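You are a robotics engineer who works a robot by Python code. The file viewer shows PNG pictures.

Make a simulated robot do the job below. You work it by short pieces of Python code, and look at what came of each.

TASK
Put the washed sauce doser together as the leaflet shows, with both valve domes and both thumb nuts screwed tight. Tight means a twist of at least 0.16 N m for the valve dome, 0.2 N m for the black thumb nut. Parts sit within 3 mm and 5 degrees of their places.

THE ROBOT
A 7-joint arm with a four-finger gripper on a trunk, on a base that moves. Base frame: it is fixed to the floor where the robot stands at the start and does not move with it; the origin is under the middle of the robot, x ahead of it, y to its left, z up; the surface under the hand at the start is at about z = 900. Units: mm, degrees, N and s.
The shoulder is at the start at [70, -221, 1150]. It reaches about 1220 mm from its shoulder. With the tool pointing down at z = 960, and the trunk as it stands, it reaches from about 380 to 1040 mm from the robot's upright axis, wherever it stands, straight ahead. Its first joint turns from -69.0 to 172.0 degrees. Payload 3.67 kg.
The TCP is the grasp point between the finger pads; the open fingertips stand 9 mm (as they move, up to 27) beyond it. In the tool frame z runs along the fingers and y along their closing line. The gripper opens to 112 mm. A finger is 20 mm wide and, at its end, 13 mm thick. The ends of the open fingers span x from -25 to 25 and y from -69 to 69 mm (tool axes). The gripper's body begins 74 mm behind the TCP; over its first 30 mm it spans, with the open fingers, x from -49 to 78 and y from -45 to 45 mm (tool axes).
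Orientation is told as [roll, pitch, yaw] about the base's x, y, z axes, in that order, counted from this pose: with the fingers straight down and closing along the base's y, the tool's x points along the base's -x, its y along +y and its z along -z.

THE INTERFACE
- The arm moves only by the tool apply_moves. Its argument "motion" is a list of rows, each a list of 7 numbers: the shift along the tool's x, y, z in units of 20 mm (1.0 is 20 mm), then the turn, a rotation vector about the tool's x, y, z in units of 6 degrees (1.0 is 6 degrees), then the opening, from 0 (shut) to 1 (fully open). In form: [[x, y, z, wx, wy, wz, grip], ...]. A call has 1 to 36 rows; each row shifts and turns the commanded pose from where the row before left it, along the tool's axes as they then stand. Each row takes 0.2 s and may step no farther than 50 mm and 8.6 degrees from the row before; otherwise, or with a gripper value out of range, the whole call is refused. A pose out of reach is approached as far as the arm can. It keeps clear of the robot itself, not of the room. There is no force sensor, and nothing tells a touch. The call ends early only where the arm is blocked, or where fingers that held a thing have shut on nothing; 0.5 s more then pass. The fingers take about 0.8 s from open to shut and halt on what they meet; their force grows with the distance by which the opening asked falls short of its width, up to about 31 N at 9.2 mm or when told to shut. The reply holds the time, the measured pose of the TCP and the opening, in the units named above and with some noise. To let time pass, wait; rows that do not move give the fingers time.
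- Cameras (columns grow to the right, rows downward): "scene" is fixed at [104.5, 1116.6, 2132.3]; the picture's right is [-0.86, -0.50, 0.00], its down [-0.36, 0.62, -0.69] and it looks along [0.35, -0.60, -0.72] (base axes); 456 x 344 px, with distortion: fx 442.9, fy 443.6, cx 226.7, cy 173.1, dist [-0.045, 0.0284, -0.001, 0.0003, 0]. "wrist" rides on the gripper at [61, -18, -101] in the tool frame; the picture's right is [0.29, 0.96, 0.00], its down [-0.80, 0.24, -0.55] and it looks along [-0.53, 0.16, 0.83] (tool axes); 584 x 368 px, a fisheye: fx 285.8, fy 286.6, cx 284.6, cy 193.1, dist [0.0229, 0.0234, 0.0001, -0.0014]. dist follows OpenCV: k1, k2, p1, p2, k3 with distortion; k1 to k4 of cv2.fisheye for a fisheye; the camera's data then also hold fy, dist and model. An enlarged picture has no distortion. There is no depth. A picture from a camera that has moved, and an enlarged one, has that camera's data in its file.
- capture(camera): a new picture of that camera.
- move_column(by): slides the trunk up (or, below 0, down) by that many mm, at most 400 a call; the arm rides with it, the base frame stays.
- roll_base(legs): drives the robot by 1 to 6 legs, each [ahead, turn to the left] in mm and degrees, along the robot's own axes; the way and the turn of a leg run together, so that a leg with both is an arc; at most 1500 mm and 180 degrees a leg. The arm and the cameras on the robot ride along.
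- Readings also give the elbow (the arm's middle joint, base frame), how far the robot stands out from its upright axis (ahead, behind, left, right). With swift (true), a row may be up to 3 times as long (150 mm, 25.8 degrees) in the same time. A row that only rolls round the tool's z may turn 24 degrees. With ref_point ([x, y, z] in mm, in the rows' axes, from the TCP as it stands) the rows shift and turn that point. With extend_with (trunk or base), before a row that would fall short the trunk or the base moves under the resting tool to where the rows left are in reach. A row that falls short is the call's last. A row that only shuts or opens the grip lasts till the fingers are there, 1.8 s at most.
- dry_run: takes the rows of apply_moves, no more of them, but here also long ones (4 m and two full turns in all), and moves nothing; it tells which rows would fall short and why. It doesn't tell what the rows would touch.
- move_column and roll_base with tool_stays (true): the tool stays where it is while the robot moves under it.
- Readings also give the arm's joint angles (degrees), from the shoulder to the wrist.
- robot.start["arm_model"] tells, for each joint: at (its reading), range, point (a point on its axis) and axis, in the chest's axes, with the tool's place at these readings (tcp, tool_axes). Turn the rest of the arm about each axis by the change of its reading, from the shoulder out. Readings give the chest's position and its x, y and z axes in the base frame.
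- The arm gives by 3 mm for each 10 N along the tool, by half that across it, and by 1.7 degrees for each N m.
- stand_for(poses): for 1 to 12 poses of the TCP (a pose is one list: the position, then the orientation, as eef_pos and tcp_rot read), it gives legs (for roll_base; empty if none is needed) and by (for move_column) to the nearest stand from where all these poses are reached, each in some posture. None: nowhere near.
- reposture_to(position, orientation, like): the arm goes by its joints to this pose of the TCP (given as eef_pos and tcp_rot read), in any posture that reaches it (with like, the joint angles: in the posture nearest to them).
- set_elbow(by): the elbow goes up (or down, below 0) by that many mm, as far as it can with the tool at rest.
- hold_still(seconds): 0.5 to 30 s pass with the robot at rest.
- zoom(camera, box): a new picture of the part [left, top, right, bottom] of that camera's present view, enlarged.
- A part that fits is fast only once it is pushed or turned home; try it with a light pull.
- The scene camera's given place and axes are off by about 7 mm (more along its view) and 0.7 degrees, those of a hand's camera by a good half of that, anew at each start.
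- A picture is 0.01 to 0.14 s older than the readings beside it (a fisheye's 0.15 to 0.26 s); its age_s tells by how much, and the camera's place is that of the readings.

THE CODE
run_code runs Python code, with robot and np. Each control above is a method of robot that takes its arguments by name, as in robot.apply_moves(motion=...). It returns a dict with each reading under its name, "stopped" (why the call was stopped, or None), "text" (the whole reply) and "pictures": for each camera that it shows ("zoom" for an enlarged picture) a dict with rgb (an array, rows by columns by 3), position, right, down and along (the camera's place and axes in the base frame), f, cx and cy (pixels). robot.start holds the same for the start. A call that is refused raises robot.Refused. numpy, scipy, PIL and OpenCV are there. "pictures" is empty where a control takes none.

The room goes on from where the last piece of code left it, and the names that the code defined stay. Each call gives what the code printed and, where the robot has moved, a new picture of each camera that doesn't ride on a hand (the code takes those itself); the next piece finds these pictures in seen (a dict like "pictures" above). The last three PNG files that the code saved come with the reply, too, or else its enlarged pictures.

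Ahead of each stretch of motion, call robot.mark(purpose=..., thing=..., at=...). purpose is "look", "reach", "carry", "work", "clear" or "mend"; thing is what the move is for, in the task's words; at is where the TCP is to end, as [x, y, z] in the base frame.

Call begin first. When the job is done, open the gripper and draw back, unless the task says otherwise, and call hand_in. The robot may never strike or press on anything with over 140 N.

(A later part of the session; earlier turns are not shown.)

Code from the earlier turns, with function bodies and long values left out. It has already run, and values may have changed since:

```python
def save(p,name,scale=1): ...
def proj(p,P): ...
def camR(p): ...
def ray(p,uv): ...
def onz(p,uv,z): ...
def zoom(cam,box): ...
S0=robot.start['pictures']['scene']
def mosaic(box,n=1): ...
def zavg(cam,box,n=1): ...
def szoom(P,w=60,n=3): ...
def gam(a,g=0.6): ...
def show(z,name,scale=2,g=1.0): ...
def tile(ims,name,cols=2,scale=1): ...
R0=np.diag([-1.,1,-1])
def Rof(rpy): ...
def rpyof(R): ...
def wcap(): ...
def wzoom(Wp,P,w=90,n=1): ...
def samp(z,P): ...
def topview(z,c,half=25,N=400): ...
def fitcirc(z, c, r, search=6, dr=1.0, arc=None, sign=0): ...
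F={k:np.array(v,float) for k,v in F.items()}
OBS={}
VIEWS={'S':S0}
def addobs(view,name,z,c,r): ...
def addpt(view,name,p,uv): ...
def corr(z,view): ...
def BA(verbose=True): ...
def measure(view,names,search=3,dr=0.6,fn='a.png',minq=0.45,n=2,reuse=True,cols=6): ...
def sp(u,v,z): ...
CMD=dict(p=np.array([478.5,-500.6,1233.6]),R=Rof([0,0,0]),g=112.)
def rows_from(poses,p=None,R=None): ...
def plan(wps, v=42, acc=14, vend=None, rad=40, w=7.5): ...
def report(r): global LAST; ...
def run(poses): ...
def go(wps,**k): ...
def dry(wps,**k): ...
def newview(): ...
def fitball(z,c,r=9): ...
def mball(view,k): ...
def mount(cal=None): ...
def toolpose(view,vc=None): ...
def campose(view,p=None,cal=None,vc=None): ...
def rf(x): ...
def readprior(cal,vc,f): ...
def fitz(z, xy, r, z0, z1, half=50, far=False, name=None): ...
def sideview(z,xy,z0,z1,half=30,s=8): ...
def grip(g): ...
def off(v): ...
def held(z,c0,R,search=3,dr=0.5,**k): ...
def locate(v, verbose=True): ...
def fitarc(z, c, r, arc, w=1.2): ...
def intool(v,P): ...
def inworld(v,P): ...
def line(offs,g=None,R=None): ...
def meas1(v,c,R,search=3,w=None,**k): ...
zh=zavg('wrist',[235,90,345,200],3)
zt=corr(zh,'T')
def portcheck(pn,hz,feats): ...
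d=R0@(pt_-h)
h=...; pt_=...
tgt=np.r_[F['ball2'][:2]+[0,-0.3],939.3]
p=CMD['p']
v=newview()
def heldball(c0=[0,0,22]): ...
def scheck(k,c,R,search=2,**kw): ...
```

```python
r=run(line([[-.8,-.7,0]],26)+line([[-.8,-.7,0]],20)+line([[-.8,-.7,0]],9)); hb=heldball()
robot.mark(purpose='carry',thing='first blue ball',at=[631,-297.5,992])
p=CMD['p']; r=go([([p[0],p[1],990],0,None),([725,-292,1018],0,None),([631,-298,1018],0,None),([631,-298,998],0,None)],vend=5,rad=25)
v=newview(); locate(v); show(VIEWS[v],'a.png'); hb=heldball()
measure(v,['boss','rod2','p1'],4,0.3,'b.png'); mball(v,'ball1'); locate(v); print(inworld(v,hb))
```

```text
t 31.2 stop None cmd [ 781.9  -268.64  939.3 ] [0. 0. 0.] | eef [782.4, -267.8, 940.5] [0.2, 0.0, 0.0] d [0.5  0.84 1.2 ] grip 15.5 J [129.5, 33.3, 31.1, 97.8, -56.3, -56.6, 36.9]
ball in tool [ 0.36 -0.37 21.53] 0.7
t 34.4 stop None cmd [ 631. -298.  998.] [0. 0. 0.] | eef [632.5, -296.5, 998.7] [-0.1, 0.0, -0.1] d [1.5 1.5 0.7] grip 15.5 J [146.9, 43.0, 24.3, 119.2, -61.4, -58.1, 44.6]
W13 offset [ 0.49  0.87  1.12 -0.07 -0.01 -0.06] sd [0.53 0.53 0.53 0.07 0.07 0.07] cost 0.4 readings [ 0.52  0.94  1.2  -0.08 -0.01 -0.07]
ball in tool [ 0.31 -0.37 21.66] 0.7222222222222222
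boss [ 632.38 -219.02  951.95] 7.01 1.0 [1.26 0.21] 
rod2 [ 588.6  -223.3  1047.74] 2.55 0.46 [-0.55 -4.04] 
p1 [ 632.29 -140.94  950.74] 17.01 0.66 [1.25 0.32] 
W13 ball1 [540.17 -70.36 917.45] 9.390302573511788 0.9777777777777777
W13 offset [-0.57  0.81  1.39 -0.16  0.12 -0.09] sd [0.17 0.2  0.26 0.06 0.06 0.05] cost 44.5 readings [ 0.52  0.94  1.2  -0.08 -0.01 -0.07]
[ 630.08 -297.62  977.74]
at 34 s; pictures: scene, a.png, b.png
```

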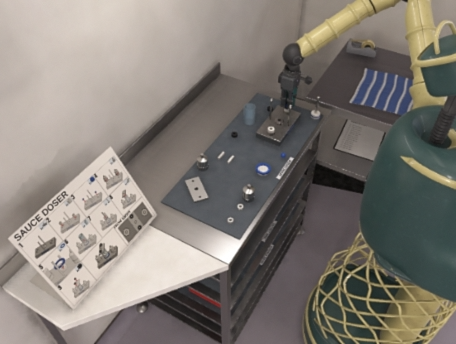

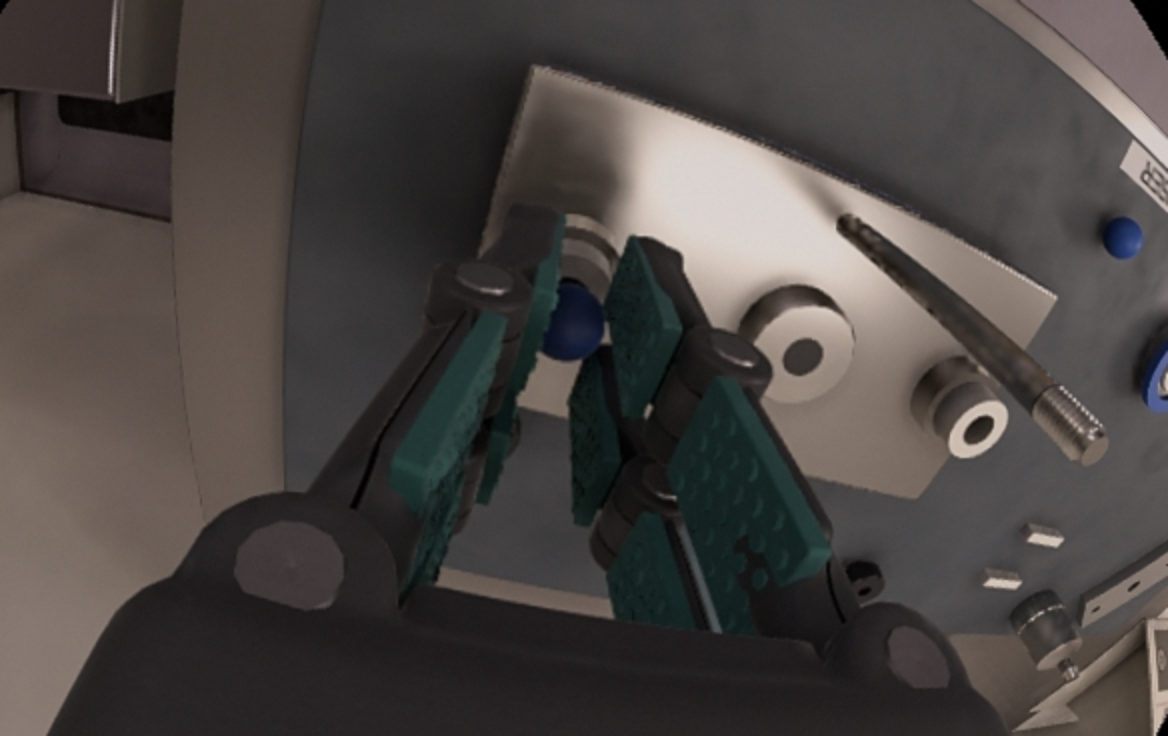

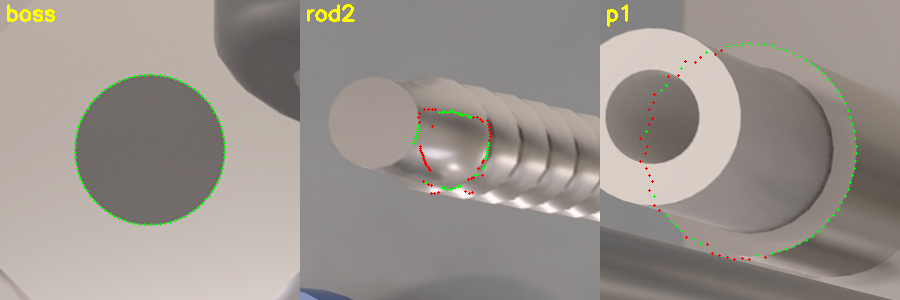

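```python
OBS.pop((v,'rod2')); locate(v); measure(v,['rod2'],5,0.2,'b.png',minq=.8); locate(v); w=inworld(v,hb); print(w)
d=np.array([630.9,-297.66,969.3])-w
r=run(line([[d[0],d[1],d[2]*k] for k in (.35,.7,.9,1)]))
robot.mark(purpose='clear',thing='first blue ball',at=[631,-297.5,1020])
r=run(line([[0,0,0]],20)+line([[0,0,0]],36))
tgt=np.r_[F['ball1'][:2]+[0.3,-0.5],939.5]
robot.mark(purpose='reach',thing='second blue ball',at=tgt.tolist())
p=CMD['p']; r=go([([p[0],p[1],1102],0,38),([575,-160,1102],0,38),(np.r_[tgt[:2],1020],0,38),(tgt,0,38)],vend=6,rad=35)
v=newview(); locate(v); show(VIEWS[v],'a.png'); hb=heldball()
show(szoom([631,-240,960],60,3),'c.png',2,0.7)
```

```text
W13 offset [-0.56  0.91  0.73 -0.03  0.03 -0.06] sd [0.19 0.19 0.28 0.06 0.07 0.05] cost 3.5 readings [ 0.52  0.94  1.2  -0.08 -0.01 -0.07]
rod2 [ 587.48 -223.83 1047.74] 2.54 0.47 [-1.67 -4.57] REJ
W13 offset [-0.56  0.91  0.73 -0.03  0.03 -0.06] sd [0.19 0.19 0.28 0.06 0.07 0.05] cost 3.5 readings [ 0.52  0.94  1.2  -0.08 -0.01 -0.07]
[ 630.12 -297.48  977.07]
t 35.3 stop None cmd [ 631.78 -298.18  990.23] [0. 0. 0.] | eef [631.2, -296.8, 993.3] [0.0, 0.0, -0.1] d [-0.58  1.38  3.07] grip 15.5 J [146.4, 42.9, 24.0, 119.2, -61.8, -57.4, 44.7]
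t 36.7 stop None cmd [ 631.78 -298.18  990.23] [0. 0. 0.] | eef [631.3, -296.4, 992.1] [0.0, 0.0, -0.1] d [-0.48  1.78  1.87] grip 35.2 J [146.5, 42.9, 24.0, 119.3, -61.8, -57.4, 44.7]
t 40.1 stop None cmd [539.49 -70.95 939.5 ] [0. 0. 0.] | eef [539.5, -69.1, 939.0] [0.2, 0.0, -0.2] d [ 0.01  1.85 -0.5 ] grip 38.9 J [141.1, 17.8, 33.5, 129.7, -59.7, -39.0, 71.9]
W14 offset [-0.46  1.26 -0.06  0.11 -0.07 -0.13] sd [0.53 0.53 0.53 0.07 0.07 0.07] cost 0.7 readings [-0.5   1.36 -0.06  0.13 -0.08 -0.15]
ball in tool [-0.21 -0.89 21.73] 1.0
at 40 s; pictures: scene, b.png, a.png, c.png
```

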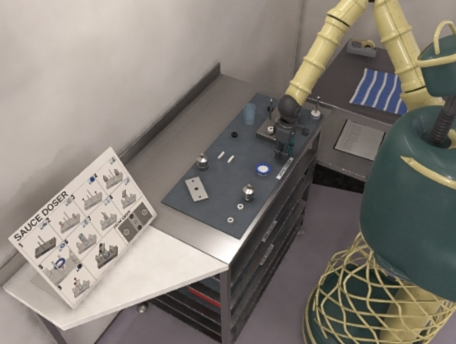

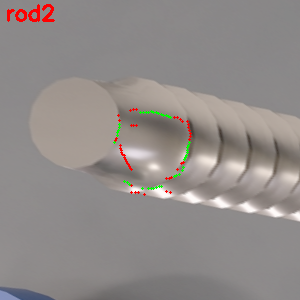

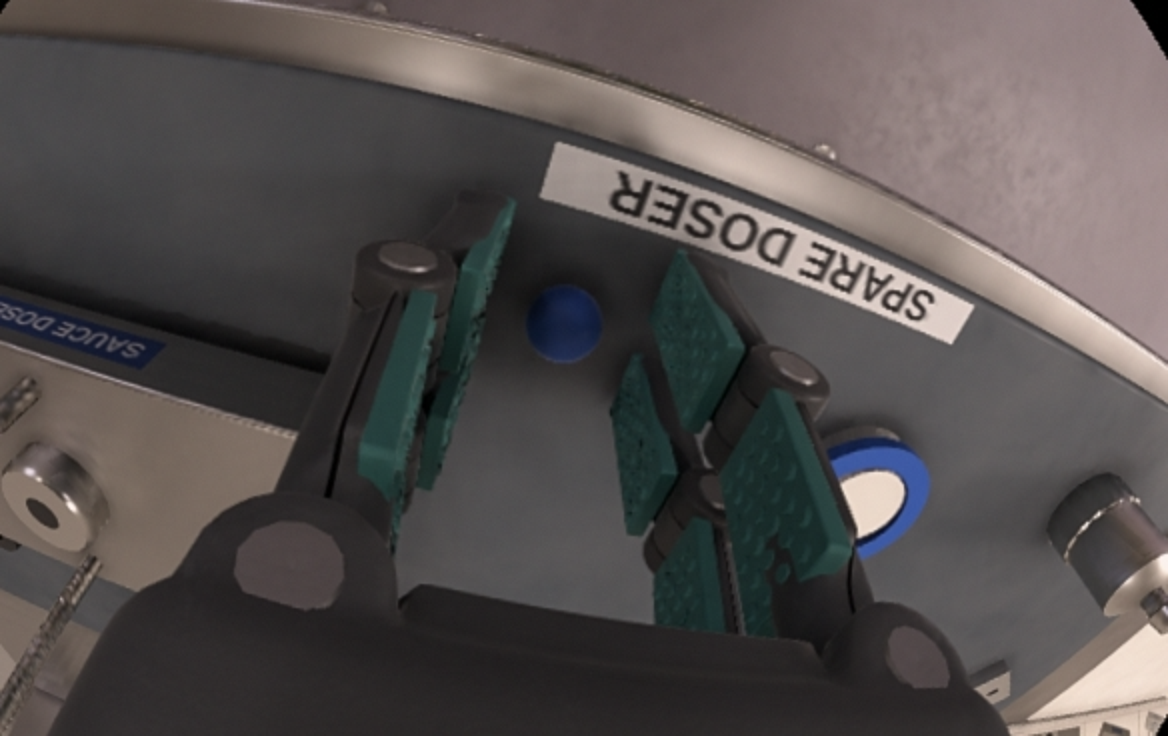

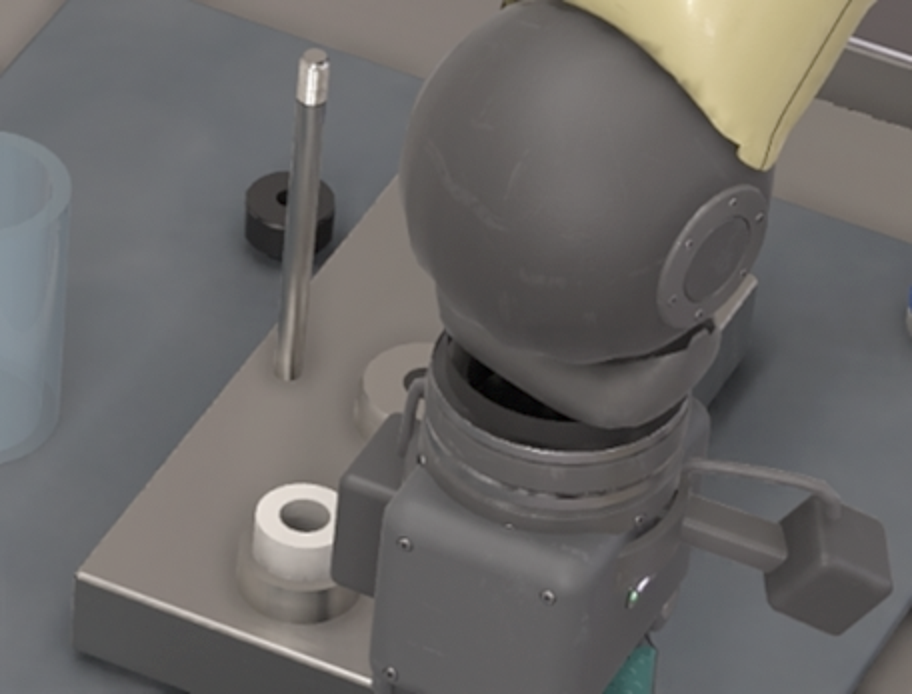

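```python
r=run(line([[.2,-.4,0.3]],26)+line([[.2,-.4,0.3]],20)+line([[.2,-.4,0.3]],9)); hb=heldball()
robot.mark(purpose='carry',thing='second blue ball',at=[631,-141,991])
p=CMD['p']; r=go([([p[0],p[1],1000],0,None),([590,-110,1020],0,None),([631.5,-141.3,1020],0,None),([631.5,-141.3,997],0,None)],vend=5,rad=25)
v=newview(); locate(v); show(VIEWS[v],'a.png'); hb=heldball()
measure(v,['boss','nut2','ring','ringi'],4,0.3,'b.png'); locate(v); w=inworld(v,hb); print(w)
```

```text
t 41.8 stop None cmd [539.69 -71.35 939.8 ] [0. 0. 0.] | eef [537.9, -67.7, 939.6] [0.3, 0.0, -0.2] d [-1.79  3.65 -0.2 ] grip 15.8 J [141.2, 17.9, 33.6, 129.7, -59.6, -39.0, 71.7]
ball in tool [ 0.31 -0.41 21.77] 0.6888888888888889
t 44.1 stop None cmd [ 631.5 -141.3  997. ] [0. 0. 0.] | eef [631.7, -138.8, 997.1] [0.0, 0.1, -0.1] d [0.2 2.5 0.1] grip 15.8 J [141.5, 27.5, 33.2, 118.9, -54.8, -51.8, 55.6]
W15 offset [ 0.1   1.35 -0.31 -0.01  0.07 -0.06] sd [0.53 0.53 0.53 0.07 0.07 0.07] cost 0.4 readings [ 0.1   1.46 -0.34 -0.01  0.08 -0.07]
ball in tool [ 0.26 -0.39 21.93] 0.7111111111111111
boss [ 631.05 -219.01  951.95] 6.88 1.0 [-0.07  0.21] 
nut2 [ 713.42 -304.92  924.53] 4.28 1.0 [-0.72  0.65] 
ring [574.24  35.54 922.71] 27.59 1.0 [ 1.11 -3.18] 
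ringi [574.25  35.54 922.71] 19.56 0.97 [ 1.13 -3.18] 
W15 offset [-0.7   1.87  1.66  0.08  0.12  0.02] sd [0.11 0.14 0.1  0.05 0.06 0.03] cost 11.0 readings [ 0.1   1.46 -0.34 -0.01  0.08 -0.07]
[ 630.49 -139.8   976.73]
at 44 s; pictures: scene, a.png, b.png
```

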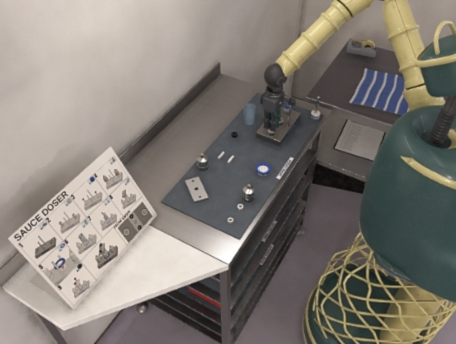

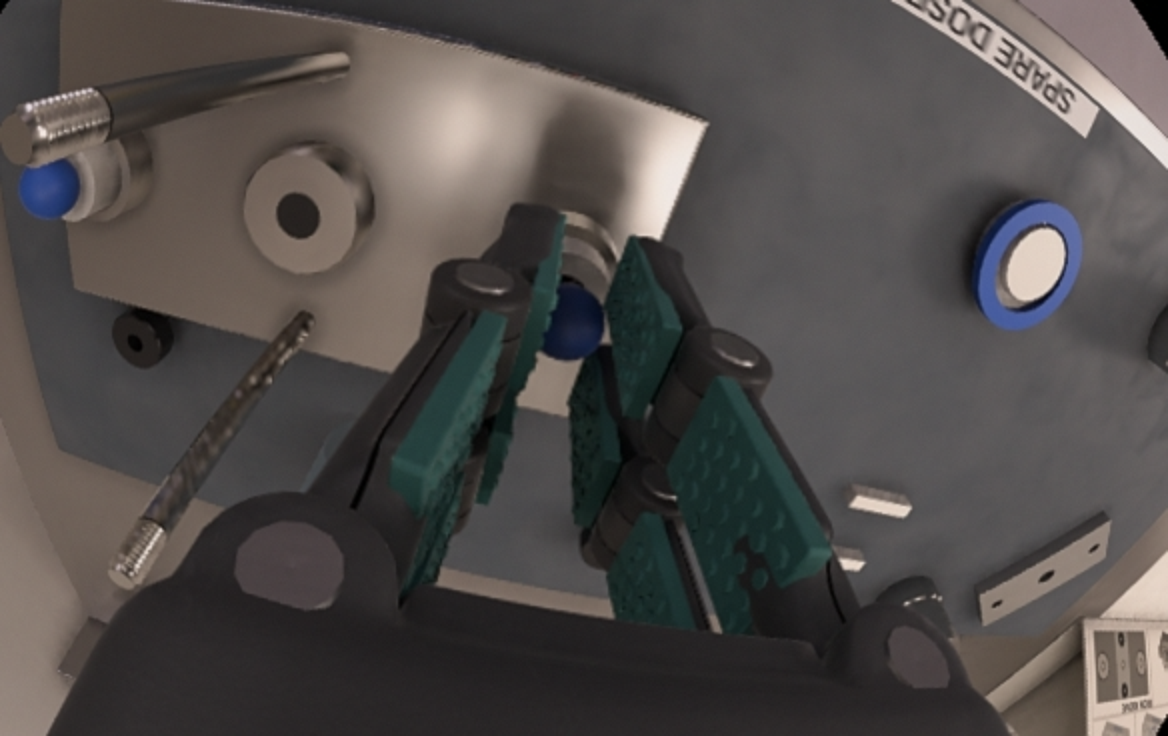

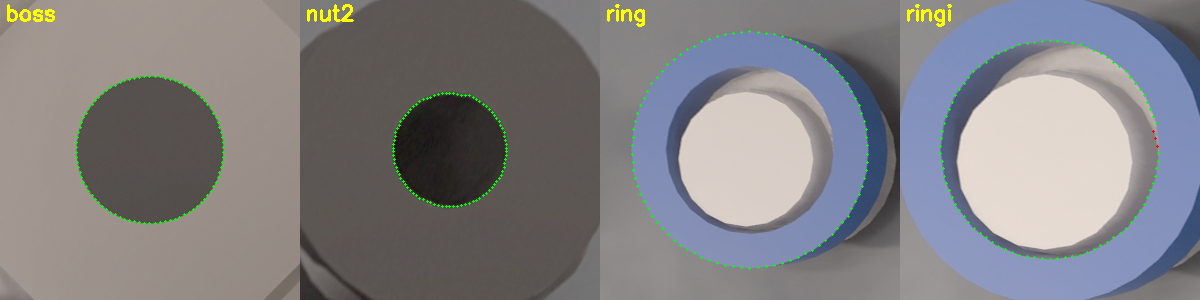

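```python
d=np.array([631.0,-141.0,969.3])-w; d[1]*=.8
r=run(line([[d[0],d[1],d[2]*k] for k in (.35,.7,.9,1)]))
robot.mark(purpose='clear',thing='second blue ball',at=[631,-141,1020])
r=run(line([[0,0,0]],20)+line([[0,0,0]],40)); print(r['text'])
for a in (60,100,120,160,-180,-215,-230,-270):
    print(a,robot.dry_run(motion=[[0,0,0,0,0,a/6/3,.4]]*3)['text'])
hb=heldball()
```

```text
t 45.2 stop None cmd [ 632.01 -142.26  989.57] [0. 0. 0.] | eef [630.9, -141.8, 992.0] [0.0, 0.1, -0.1] d [-1.11  0.46  2.43] grip 15.8 J [141.2, 27.3, 32.8, 119.0, -55.2, -51.3, 55.7]
t 46.1 stop None cmd [ 632.01 -142.26  989.57] [0. 0. 0.] | eef [632.3, -141.1, 990.8] [0.0, 0.1, -0.1] d [0.29 1.16 1.23] grip 39.8 J [141.2, 27.3, 32.8, 119.0, -55.2, -51.2, 55.7]
time: 46.1
eef_pos: [632.3, -141.1, 990.8]
tcp_rot: [0.0, 0.1, -0.1]
grip_width: 39.8
joint angles: [141.2, 27.3, 32.8, 119.0, -55.2, -51.2, 55.7]
elbow: [390.0, -443.1, 1497.8]
joints allow a turn about the tool's z of: [180.0, -240.0]
trunk travel left (down, up): [-598.0, 242.0]
robot x, y, heading: [-1.9, -0.3, -0.1]
stands out: [699.0, 280.0, 300.0, 535.0]
chest position: [-0.2, -0.4, 1150.7]
chest axes: [[1.0, 0.0, -0.0002], [0.0, 1.0, 0.0004], [0.0002, -0.0004, 1.0]]
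60 every row is in reach
100 every row is in reach
120 every row is in reach
160 every row is in reach
-180 every row is in reach
-215 every row is in reach
-230 every row is in reach
-270 would fall short: row 3 (row 3: joint 7 at its end (1 is at the shoulder); short by 0.0 mm and 26.0 degrees; another posture of the arm reaches the last pose; with extend_with the robot looks for a place from which the rows are in reach)
ball in tool [-0.11 -0.29 21.87] 1.0
at 46 s; pictures: scene, 625_zoom.png, 626_zoom.png
```

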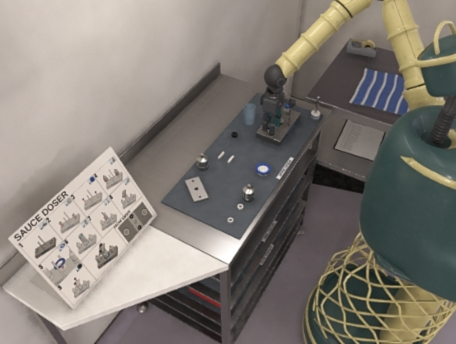

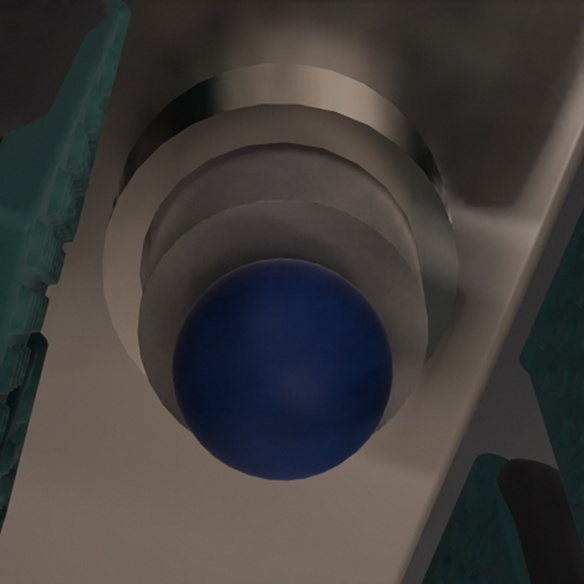

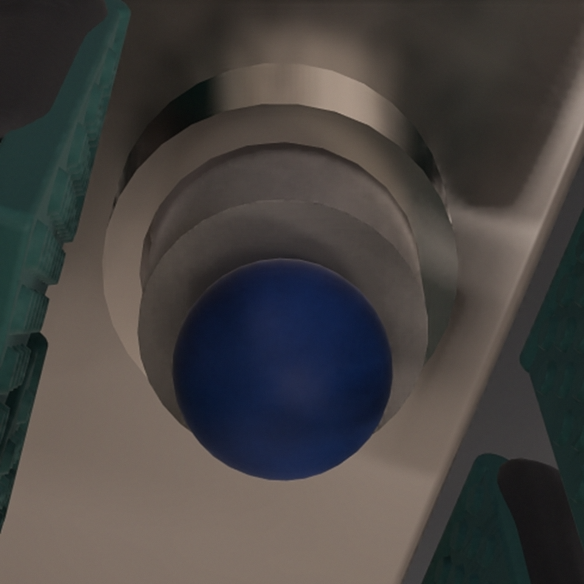

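```python
CMD['rpy']=np.zeros(3)
def run(poses):
    r=robot.apply_moves(motion=rows_from(poses)); y=CMD['rpy'][2]
    for q in poses:
        e=rpyof(q[1]); y+=(e[2]-y+180)%360-180
    CMD.update(p=np.array(poses[-1][0]),R=poses[-1][1],g=poses[-1][2],rpy=np.r_[e[:2],y]); report(r)
    if r['stopped'] or 'short' in r['text']: print(r['text'])
    return r
tgt=np.r_[F['d2'][:2]+[.5,-1],956]
robot.mark(purpose='reach',thing='first valve dome',at=tgt.tolist())
p=CMD['p']; r=go([([p[0],p[1],1040],8,46),(np.r_[tgt[:2],1040],92,62),(tgt,100,62)],vend=6,rad=35,w=8.4)
v=newview(); locate(v); show(VIEWS[v],'a.png')
zh=zavg('wrist',[205,100,365,260],3); show(zh,'c.png',1.5,0.7); print(held(zh,[0,0,-21],5.49,4)[:2])
```

```text
t 50.4 stop None cmd [557.57 185.98 956.  ] [  0.   0. 100.] | eef [557.9, 189.9, 956.5] [0.0, 0.0, 99.8] d [0.33 3.92 0.5 ] grip 62.9 J [122.1, 4.3, 61.9, 109.3, -63.6, -58.7, -10.5]
W16 offset [ 0.32  2.92 -0.13 -0.03 -0.01 -0.12] sd [0.53 0.53 0.53 0.07 0.07 0.07] cost 1.4 readings [ 0.35  3.14 -0.13 -0.03 -0.01 -0.14]
(array([  2.84,   0.62, -21.37]), np.float64(0.8555555555555555))
at 50 s; pictures: scene, a.png, c.png
```

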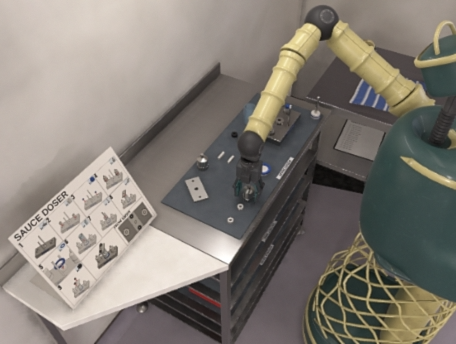

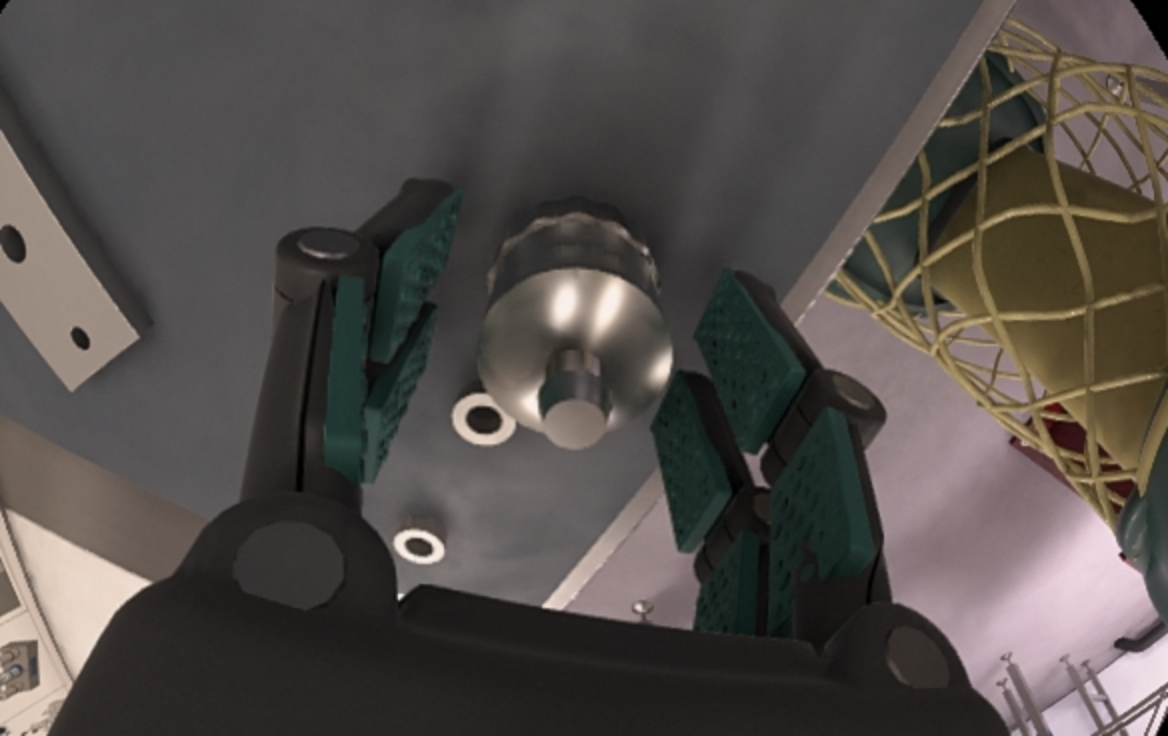

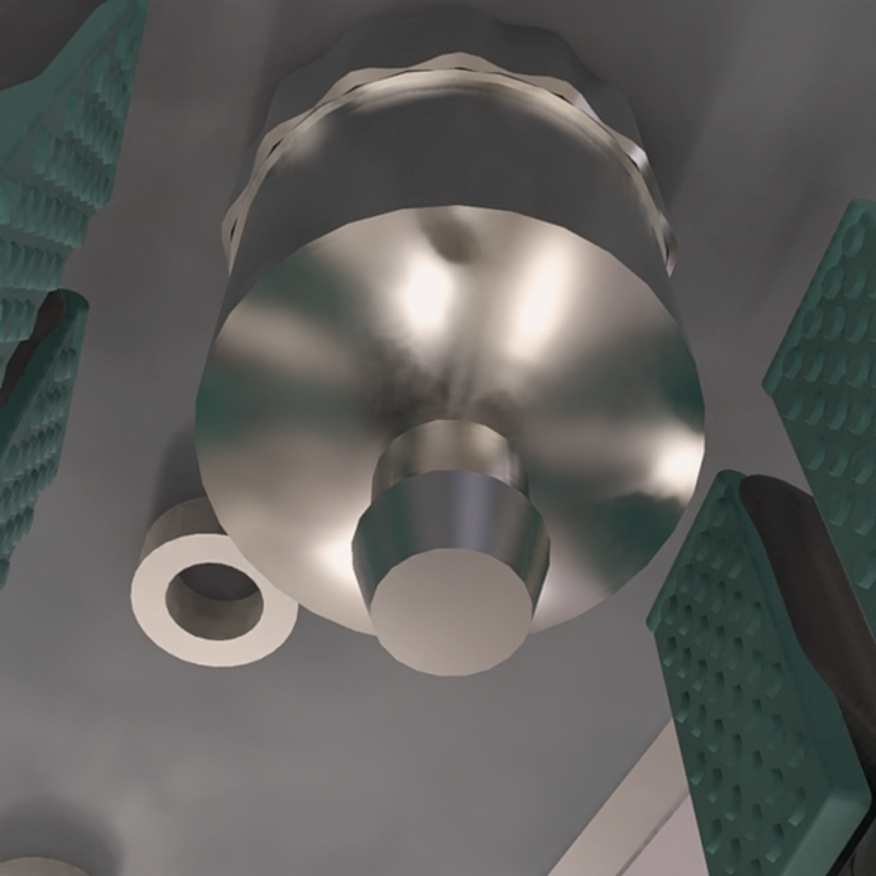

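```python
measure(v,['d2','w1','w2','ph2'],4,0.3,'b.png'); locate(v)
zt=corr(zh,'T'); ht=held(zh,[0,0,-21],5.49,4)[0]
c,r_,q,V=fitcirc(zt,ht+[0,0,23],20.6,2,.6); cp=zt['position']; s=np.dot(ht[:2]-cp[:2],c[:2]-cp[:2])/np.dot(c[:2]-cp[:2],c[:2]-cp[:2]); cs=cp+(c-cp)*s; DSR=r_*s; DSZ=cs[2]-ht[2]; print(cs,DSR,DSZ,q)
d=CMD['R']@np.r_[ht[:2]+[0,.25],0]
r=run(line([d],52)+line([d],0))
def helddome():
    zh=zavg('wrist',[205,85,365,245],3); show(zh,'c.png',1.5,0.7); t=held(zh,[0,0,-21],5.49,4); s=held(zh,t[0]+[0,0,DSZ],DSR,2); print('dome top',t[:2],'shoulder',s[:2]); return t[0],s[0],zh
helddome()
robot.mark(purpose='carry',thing='first valve dome',at=[631,-141,995])
p=CMD['p']; wp=[([p[0],p[1],1052],112,None),([631.3,-142,1058],205,None),([631.3,-142,1032],210,None)]
dry(wp,vend=5,rad=35,w=8.4)
r=go(wp,vend=5,rad=35,w=8.4)
v=newview(); locate(v); show(VIEWS[v],'a.png'); ht,hs,zh=helddome()
```

```text
d2 [557.97 185.64 977.73] 5.45 0.84 [ 0.89 -1.34] 
w1 [561.89 239.02 915.86] 9.95 0.8 [ 1.03 -1.72] 
w2 [561.95 308.45 915.86] 9.93 1.0 [ 1.23 -2.05] 
ph2 [708.   275.15 917.57] 4.75 1.0 [ 0.57 -1.8 ] 
W16 offset [-0.44  3.94  0.45  0.05  0.06 -0.03] sd [0.09 0.14 0.19 0.05 0.05 0.04] cost 8.5 readings [ 0.35  3.14 -0.13 -0.03 -0.01 -0.14]
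[2.84 0.61 0.72] 20.46749181930001 22.081212096894248 0.8666666666666667
t 51.5 stop None cmd [557.21 183.03 956.  ] [  0.   0. 100.] | eef [558.2, 186.5, 956.0] [0.1, -0.1, 99.8] d [0.99 3.47 0.  ] grip 38.8 J [122.3, 4.7, 61.8, 109.7, -63.4, -58.7, -10.7]
dome top (array([ -0.73,  -0.15, -21.14]), np.float64(0.9333333333333333)) shoulder (array([-0.71, -0.22,  0.92]), np.float64(0.7444444444444445))
every row is in reach
t 55.8 stop None cmd [ 631.3 -142.  1032. ] [   0.    0. -150.] | eef [632.0, -140.3, 1031.2] [-0.2, -0.1, -150.3] d [ 0.7  1.7 -0.8] grip 38.4 J [115.8, 45.9, 71.4, 118.3, -73.9, -82.2, -141.4]
W17 offset [ 0.12  1.93 -0.56  0.13  0.16 -0.24] sd [0.53 0.53 0.53 0.07 0.07 0.07] cost 2.0 readings [ 0.13  2.08 -0.6   0.15  0.19 -0.28]
dome top (array([ -0.64,  -0.16, -21.16]), np.float64(0.8666666666666667)) shoulder (array([-0.64, -0.22,  0.89]), np.float64(0.8))
at 56 s; pictures: scene, b.png, a.png, c.png
```

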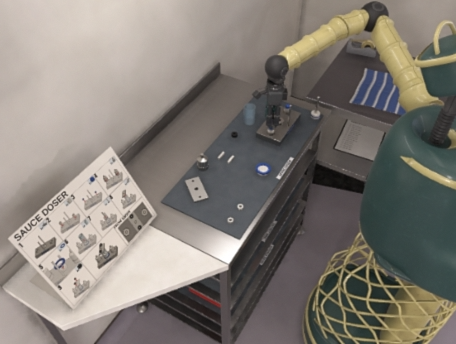

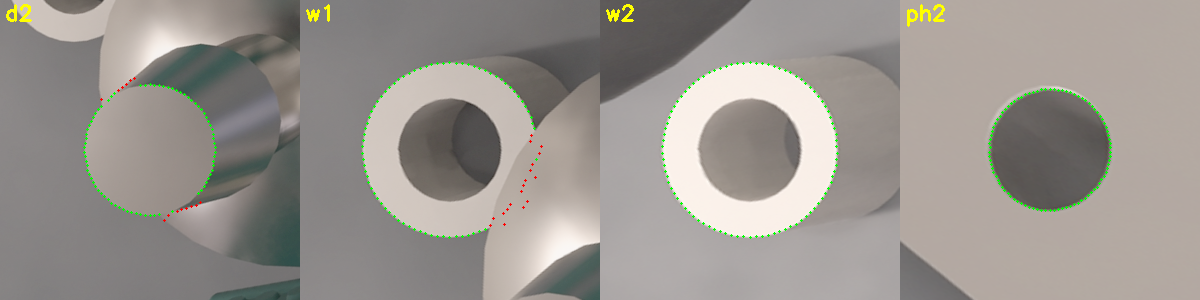

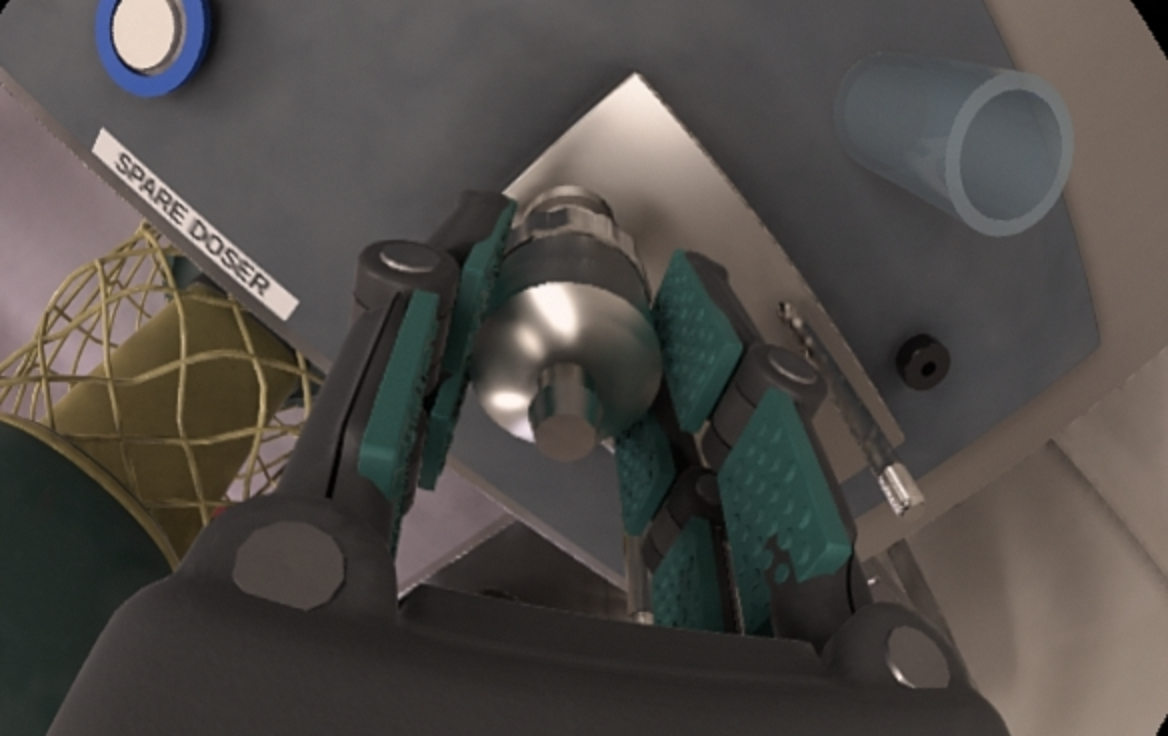

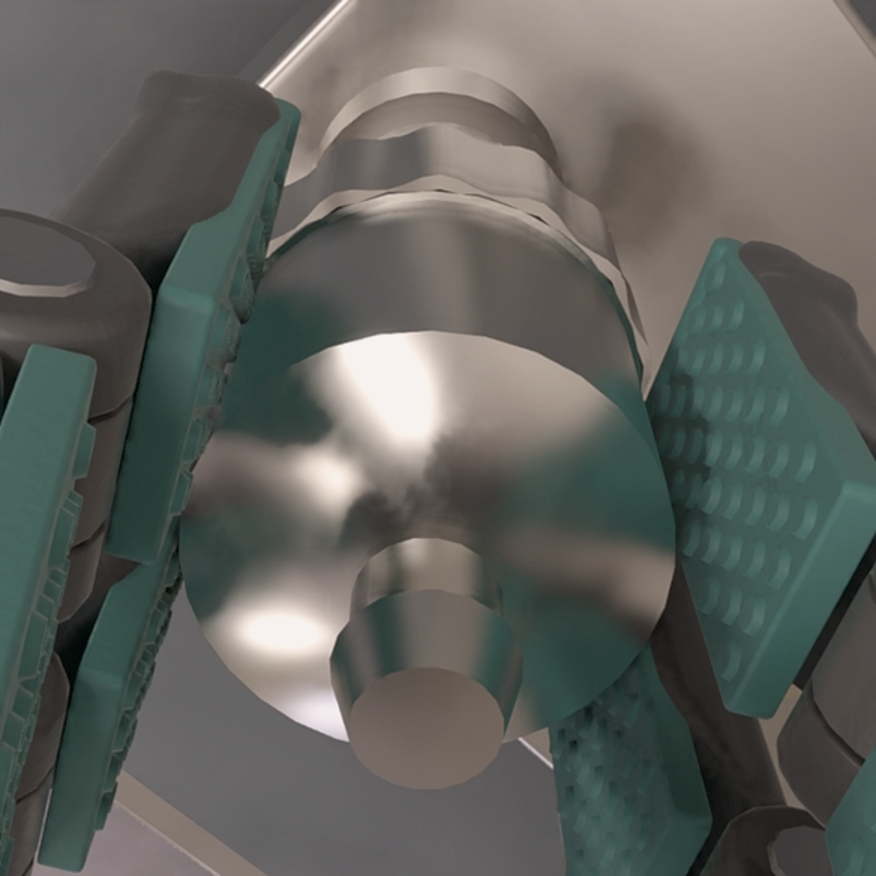

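```python
measure(v,['tube','tubei','nut2','ring','ringi','rod1'],3,0.3,'b.png',minq=.6); locate(v)
hb=hs+[0,0,47.9]; w=inworld(v,hb); print('dome bottom',w,'port',F['p1'])
d=F['p1'][:3]+[0,0,2.0]-w
r=run(line([[d[0],d[1],d[2]*k] for k in (.1,.3,.55,.78,.92,1)]))
def look(feats,search=3):
    v=newview(); locate(v,False); show(VIEWS[v],'a.png'); measure(v,feats,search,0.3,'b.png',minq=.6); locate(v); return v
v=look(['tube','tubei','nut2','ring','ringi','rod1']); ht,hs,zh=helddome(); w=inworld(v,hs+[0,0,47.9]); print('dome bottom',w,'port',F['p1'])
```

```text
tube [ 759.63 -193.91  987.45] 25.18 0.97 [0.79 0.04] 
tubei [ 759.63 -193.91  987.45] 20.03 1.0 [0.79 0.04] 
nut2 [ 714.47 -305.76  924.53] 4.35 1.0 [ 0.34 -0.19] 
ring [573.3   40.44 922.71] 28.03 0.91 [0.18 1.73] 
ringi [573.31  40.45 922.71] 19.89 0.99 [0.19 1.74] 
rod1 [ 673.5  -216.02 1047.74] 3.62 0.46 [0.4  3.18] REJ
W17 offset [-0.14  1.   -1.49  0.11  0.21 -0.15] sd [0.15 0.14 0.09 0.04 0.06 0.02] cost 7.3 readings [ 0.13  2.08 -0.6   0.15  0.19 -0.28]
dome bottom [ 630.32 -141.04  981.72] port [ 631.04 -141.26  950.74   16.98]
t 58.0 stop None cmd [ 632.02 -142.22 1003.02] [   0.    0. -150.] | eef [631.9, -139.3, 1003.2] [-0.2, -0.1, -150.3] d [-0.12  2.92  0.18] grip 38.4 J [114.6, 45.7, 69.7, 118.9, -75.9, -80.0, -140.8]
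tube [ 759.78 -194.4   987.45] 25.22 0.99 [ 0.95 -0.45] 
tubei [ 759.79 -194.39  987.45] 20.07 1.0 [ 0.95 -0.44] 
nut2 [ 714.5  -306.23  924.53] 4.35 1.0 [ 0.37 -0.66] 
ring [572.77  40.33 922.71] 28.11 1.0 [-0.35  1.62] 
ringi [572.8   40.32 922.71] 19.94 0.98 [-0.32  1.61] 
rod1 [ 673.84 -215.65 1047.74] 3.39 0.36 [0.73 3.55] REJ
W18 offset [-1.    1.78 -0.18  0.11  0.22 -0.21] sd [0.12 0.13 0.08 0.04 0.06 0.02] cost 6.4 readings [-0.9   2.58  0.99  0.16  0.21 -0.28]
dome top (array([ -0.66,  -0.15, -21.14]), np.float64(0.9222222222222223)) shoulder (array([-0.63, -0.23,  0.89]), np.float64(0.7888888888888889))
dome bottom [ 630.18 -140.47  954.05] port [ 631.04 -141.26  950.74   16.98]
at 58 s; pictures: scene, a.png, b.png, c.png
```

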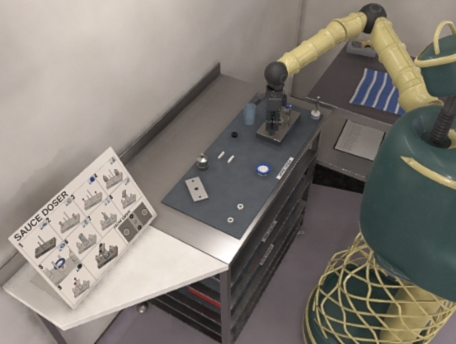

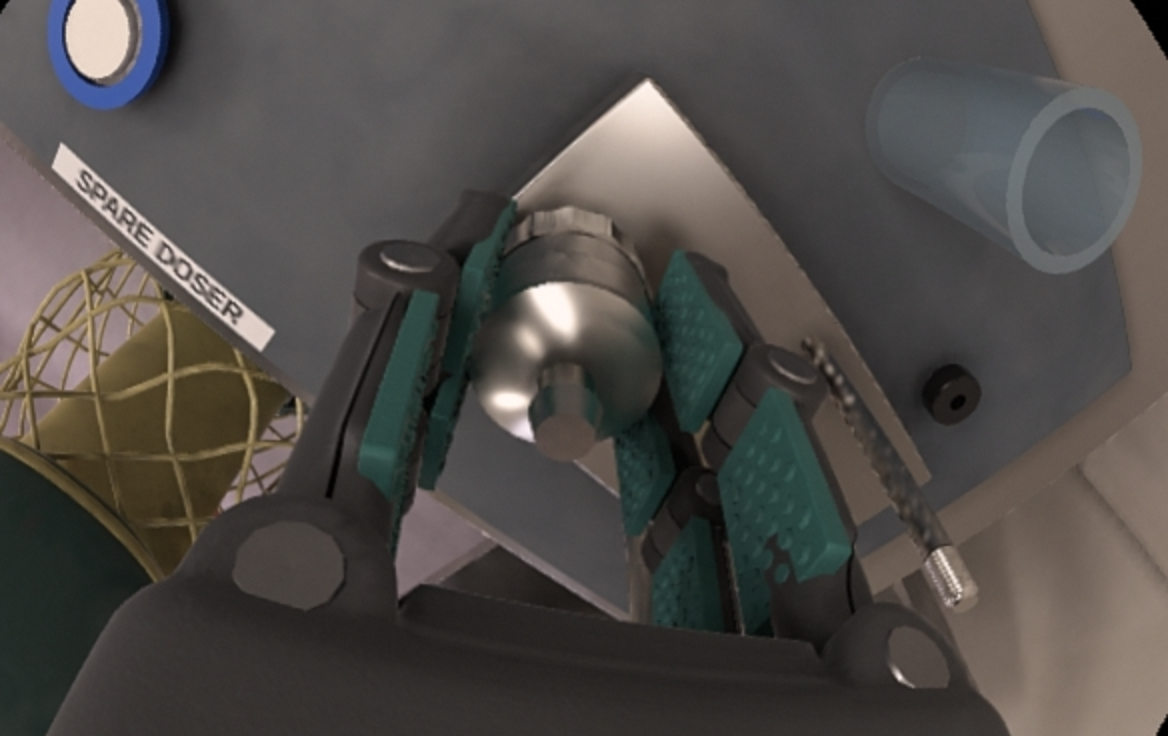

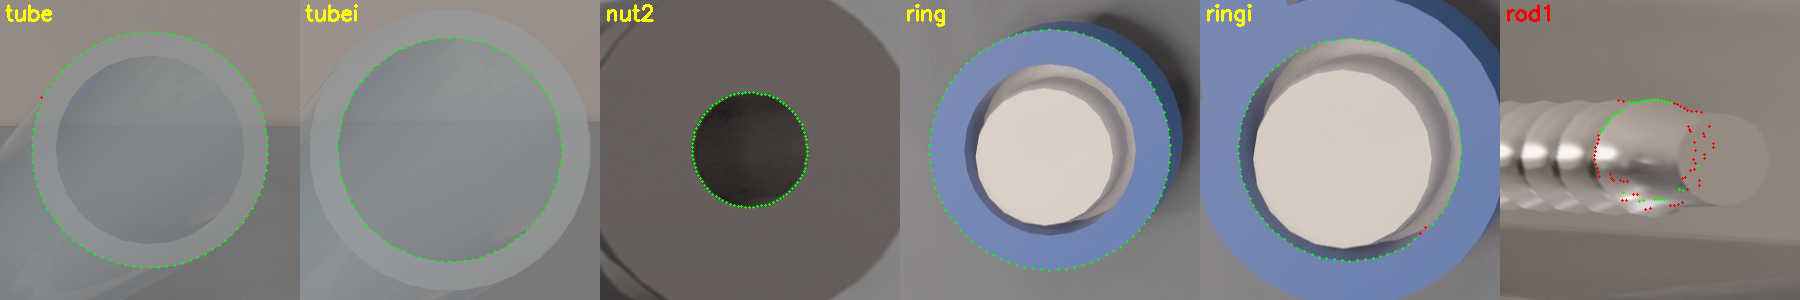

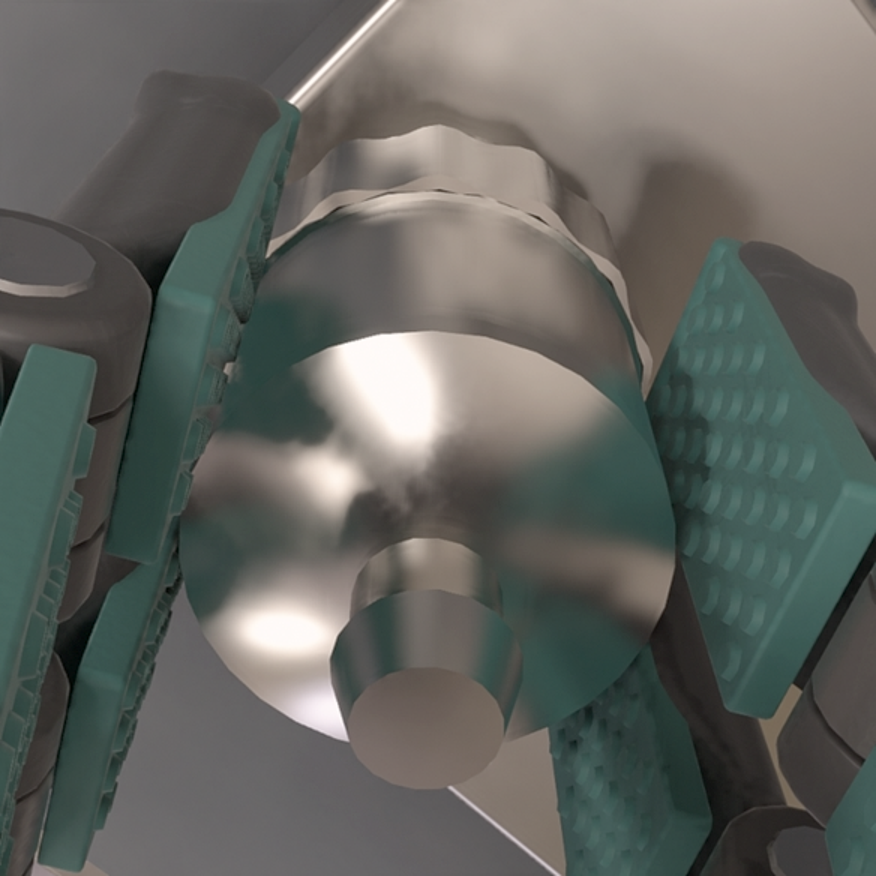

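```python
def look(feats,search=3,rods=()):
    v=newview(); locate(v,False); show(VIEWS[v],'a.png'); measure(v,feats,search,0.3,'b.png',minq=.6); locate(v,not rods)
    if rods: measure(v,list(rods),0.6,0.1,'r.png',minq=.75); locate(v)
    return v
r=run(line([[.85,-.8,-z] for z in (1,2.5,4,5.5,7,8)]))
v=look(['tube','tubei','nut2','ring','ringi'],rods=['rod1']); ht,hs,zh=helddome(); w=inworld(v,hs+[0,0,47.9]); print('dome bottom',w,'port',F['p1'])
show(szoom([631,-141,960],40,4),'s.png',2,0.7)
```

```text
t 59.6 stop None cmd [ 632.87 -143.02  995.02] [   0.    0. -150.] | eef [632.0, -139.3, 995.3] [-0.1, -0.1, -149.9] d [-0.87  3.72  0.28] grip 38.4 J [113.7, 45.7, 69.8, 118.9, -76.8, -79.9, -140.9]
tube [ 759.15 -191.99  987.45] 24.89 0.99 [0.32 1.96] 
tubei [ 759.15 -192.01  987.45] 19.81 0.99 [0.31 1.94] 
nut2 [ 715.27 -303.58  924.53] 4.31 1.0 [1.14 1.99] 
ring [572.54  39.36 922.71] 27.91 0.98 [-0.59  0.64] 
ringi [572.55  39.29 922.71] 19.8 0.98 [-0.57  0.58] 
rod1 [ 673.08 -218.64 1047.74] 2.99 0.9 [-0.02  0.56] 
W19 offset [-1.33  1.98  0.4   0.01  0.13 -0.21] sd [0.06 0.1  0.07 0.04 0.04 0.02] cost 13.7 readings [-1.09  3.16  0.05  0.07  0.15  0.1 ]
dome top (array([ -0.6,  -0.3, -21. ]), np.float64(0.8555555555555555)) shoulder (array([-0.55, -0.25,  1.04]), np.float64(0.8))
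dome bottom [ 630.83 -141.09  946.48] port [ 631.04 -141.26  950.74   16.98]
at 60 s; pictures: scene, r.png, c.png, s.png
```

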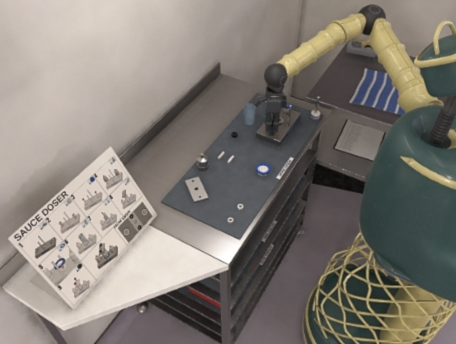

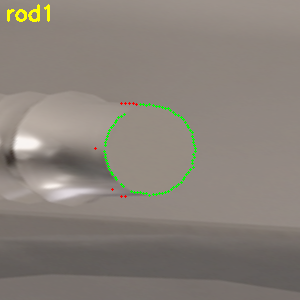

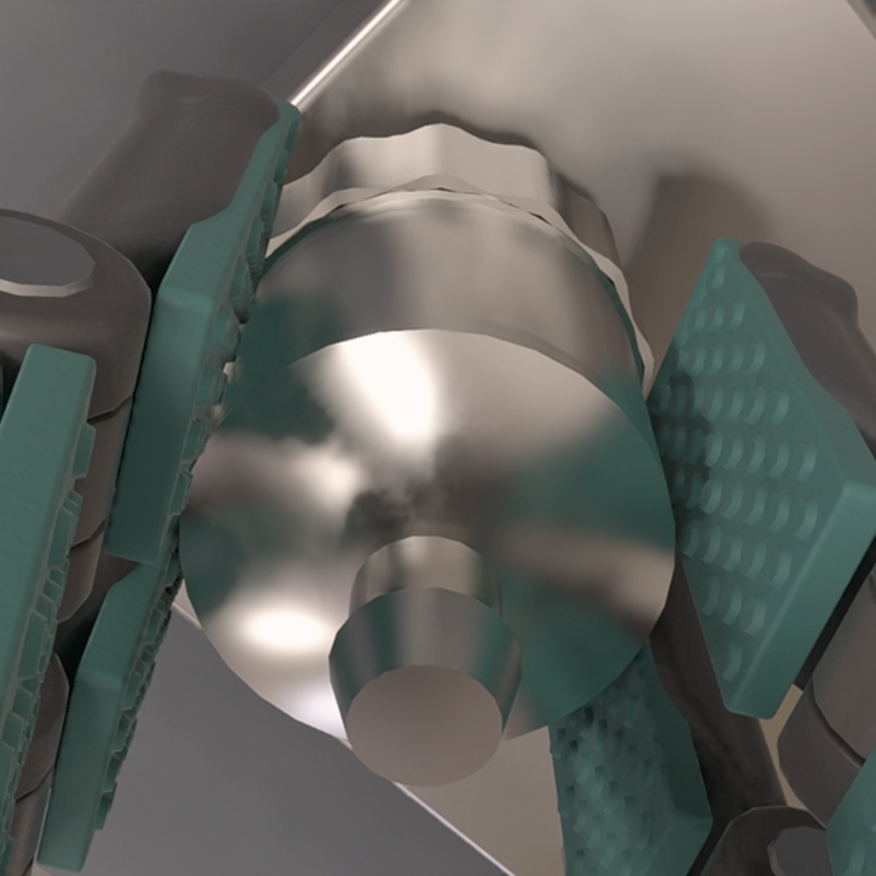

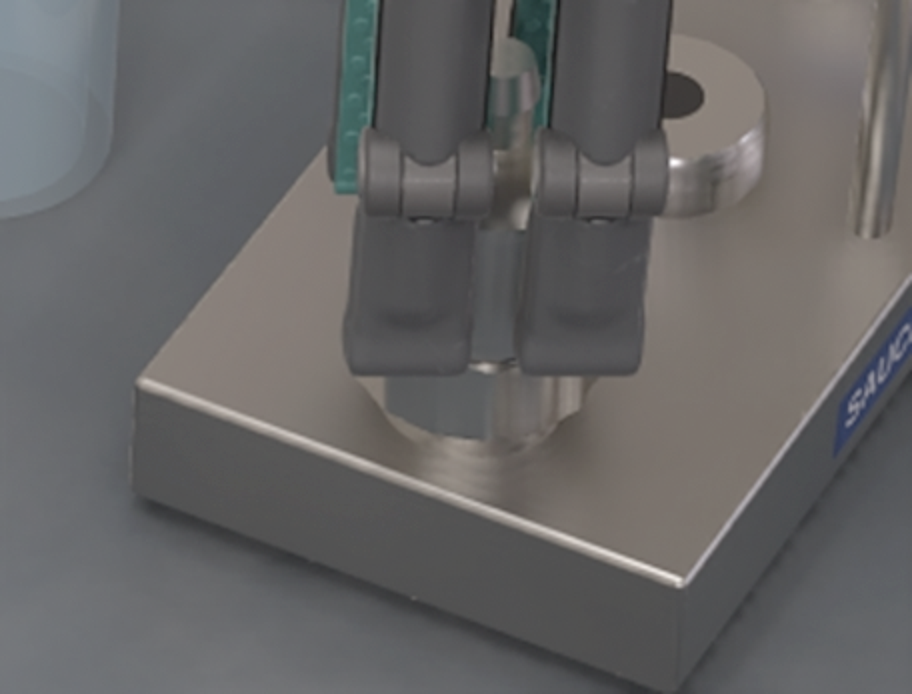

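```python
r=run(line([[0,0,-z] for z in (1.5,3,4.5)]))
v=look(['tube','tubei','nut2','ring','ringi'],rods=['rod1']); ht,hs,zh=helddome(); w=inworld(v,hs+[0,0,47.9]); print('dome bottom',w,'port',F['p1']); print(r['text'])
```

```text
t 60.4 stop None cmd [ 632.87 -143.02  990.52] [   0.    0. -150.] | eef [632.0, -139.3, 995.3] [0.0, 0.0, -149.8] d [-0.87  3.72  4.78] grip 38.4 J [113.7, 45.7, 69.7, 118.9, -76.8, -79.8, -141.2]
tube [ 758.66 -192.71  987.45] 24.86 0.98 [-0.17  1.24] 
tubei [ 758.67 -192.73  987.45] 19.78 1.0 [-0.17  1.22] 
nut2 [ 714.15 -303.89  924.53] 4.31 1.0 [0.02 1.68] 
ring [574.03  39.47 922.71] 27.85 0.98 [0.91 0.75] 
ringi [574.06  39.39 922.71] 19.75 0.98 [0.94 0.68] 
rod1 [ 673.04 -218.61 1047.74] 2.99 0.89 [-0.06  0.59] 
W20 offset [-1.31  2.    4.88 -0.01  0.13  0.26] sd [0.07 0.11 0.07 0.04 0.04 0.02] cost 9.8 readings [-1.09  3.16  4.55  0.05  0.09  0.21]
dome top (array([ -0.57,  -0.34, -21.07]), np.float64(0.8111111111111111)) shoulder (array([-0.57, -0.26,  1.05]), np.float64(0.7666666666666667))
dome bottom [ 630.83 -141.09  946.44] port [ 631.04 -141.26  950.74   16.98]
time: 60.4
eef_pos: [632.0, -139.3, 995.3]
tcp_rot: [0.0, 0.0, -149.8]
grip_width: 38.4
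joint angles: [113.7, 45.7, 69.7, 118.9, -76.8, -79.8, -141.2]
elbow: [431.4, -571.1, 1293.1]
joints allow a turn about the tool's z of: [360.0, -30.0]
trunk travel left (down, up): [-598.0, 242.0]
robot x, y, heading: [-1.9, -0.3, -0.1]
stands out: [699.0, 280.0, 300.0, 659.0]
chest position: [0.2, -0.7, 1149.4]
chest axes: [[1.0, 0.0001, 0.0002], [-0.0001, 1.0, 0.0004], [-0.0002, -0.0004, 1.0]]
at 60 s; pictures: scene, b.png, r.png, c.png
```

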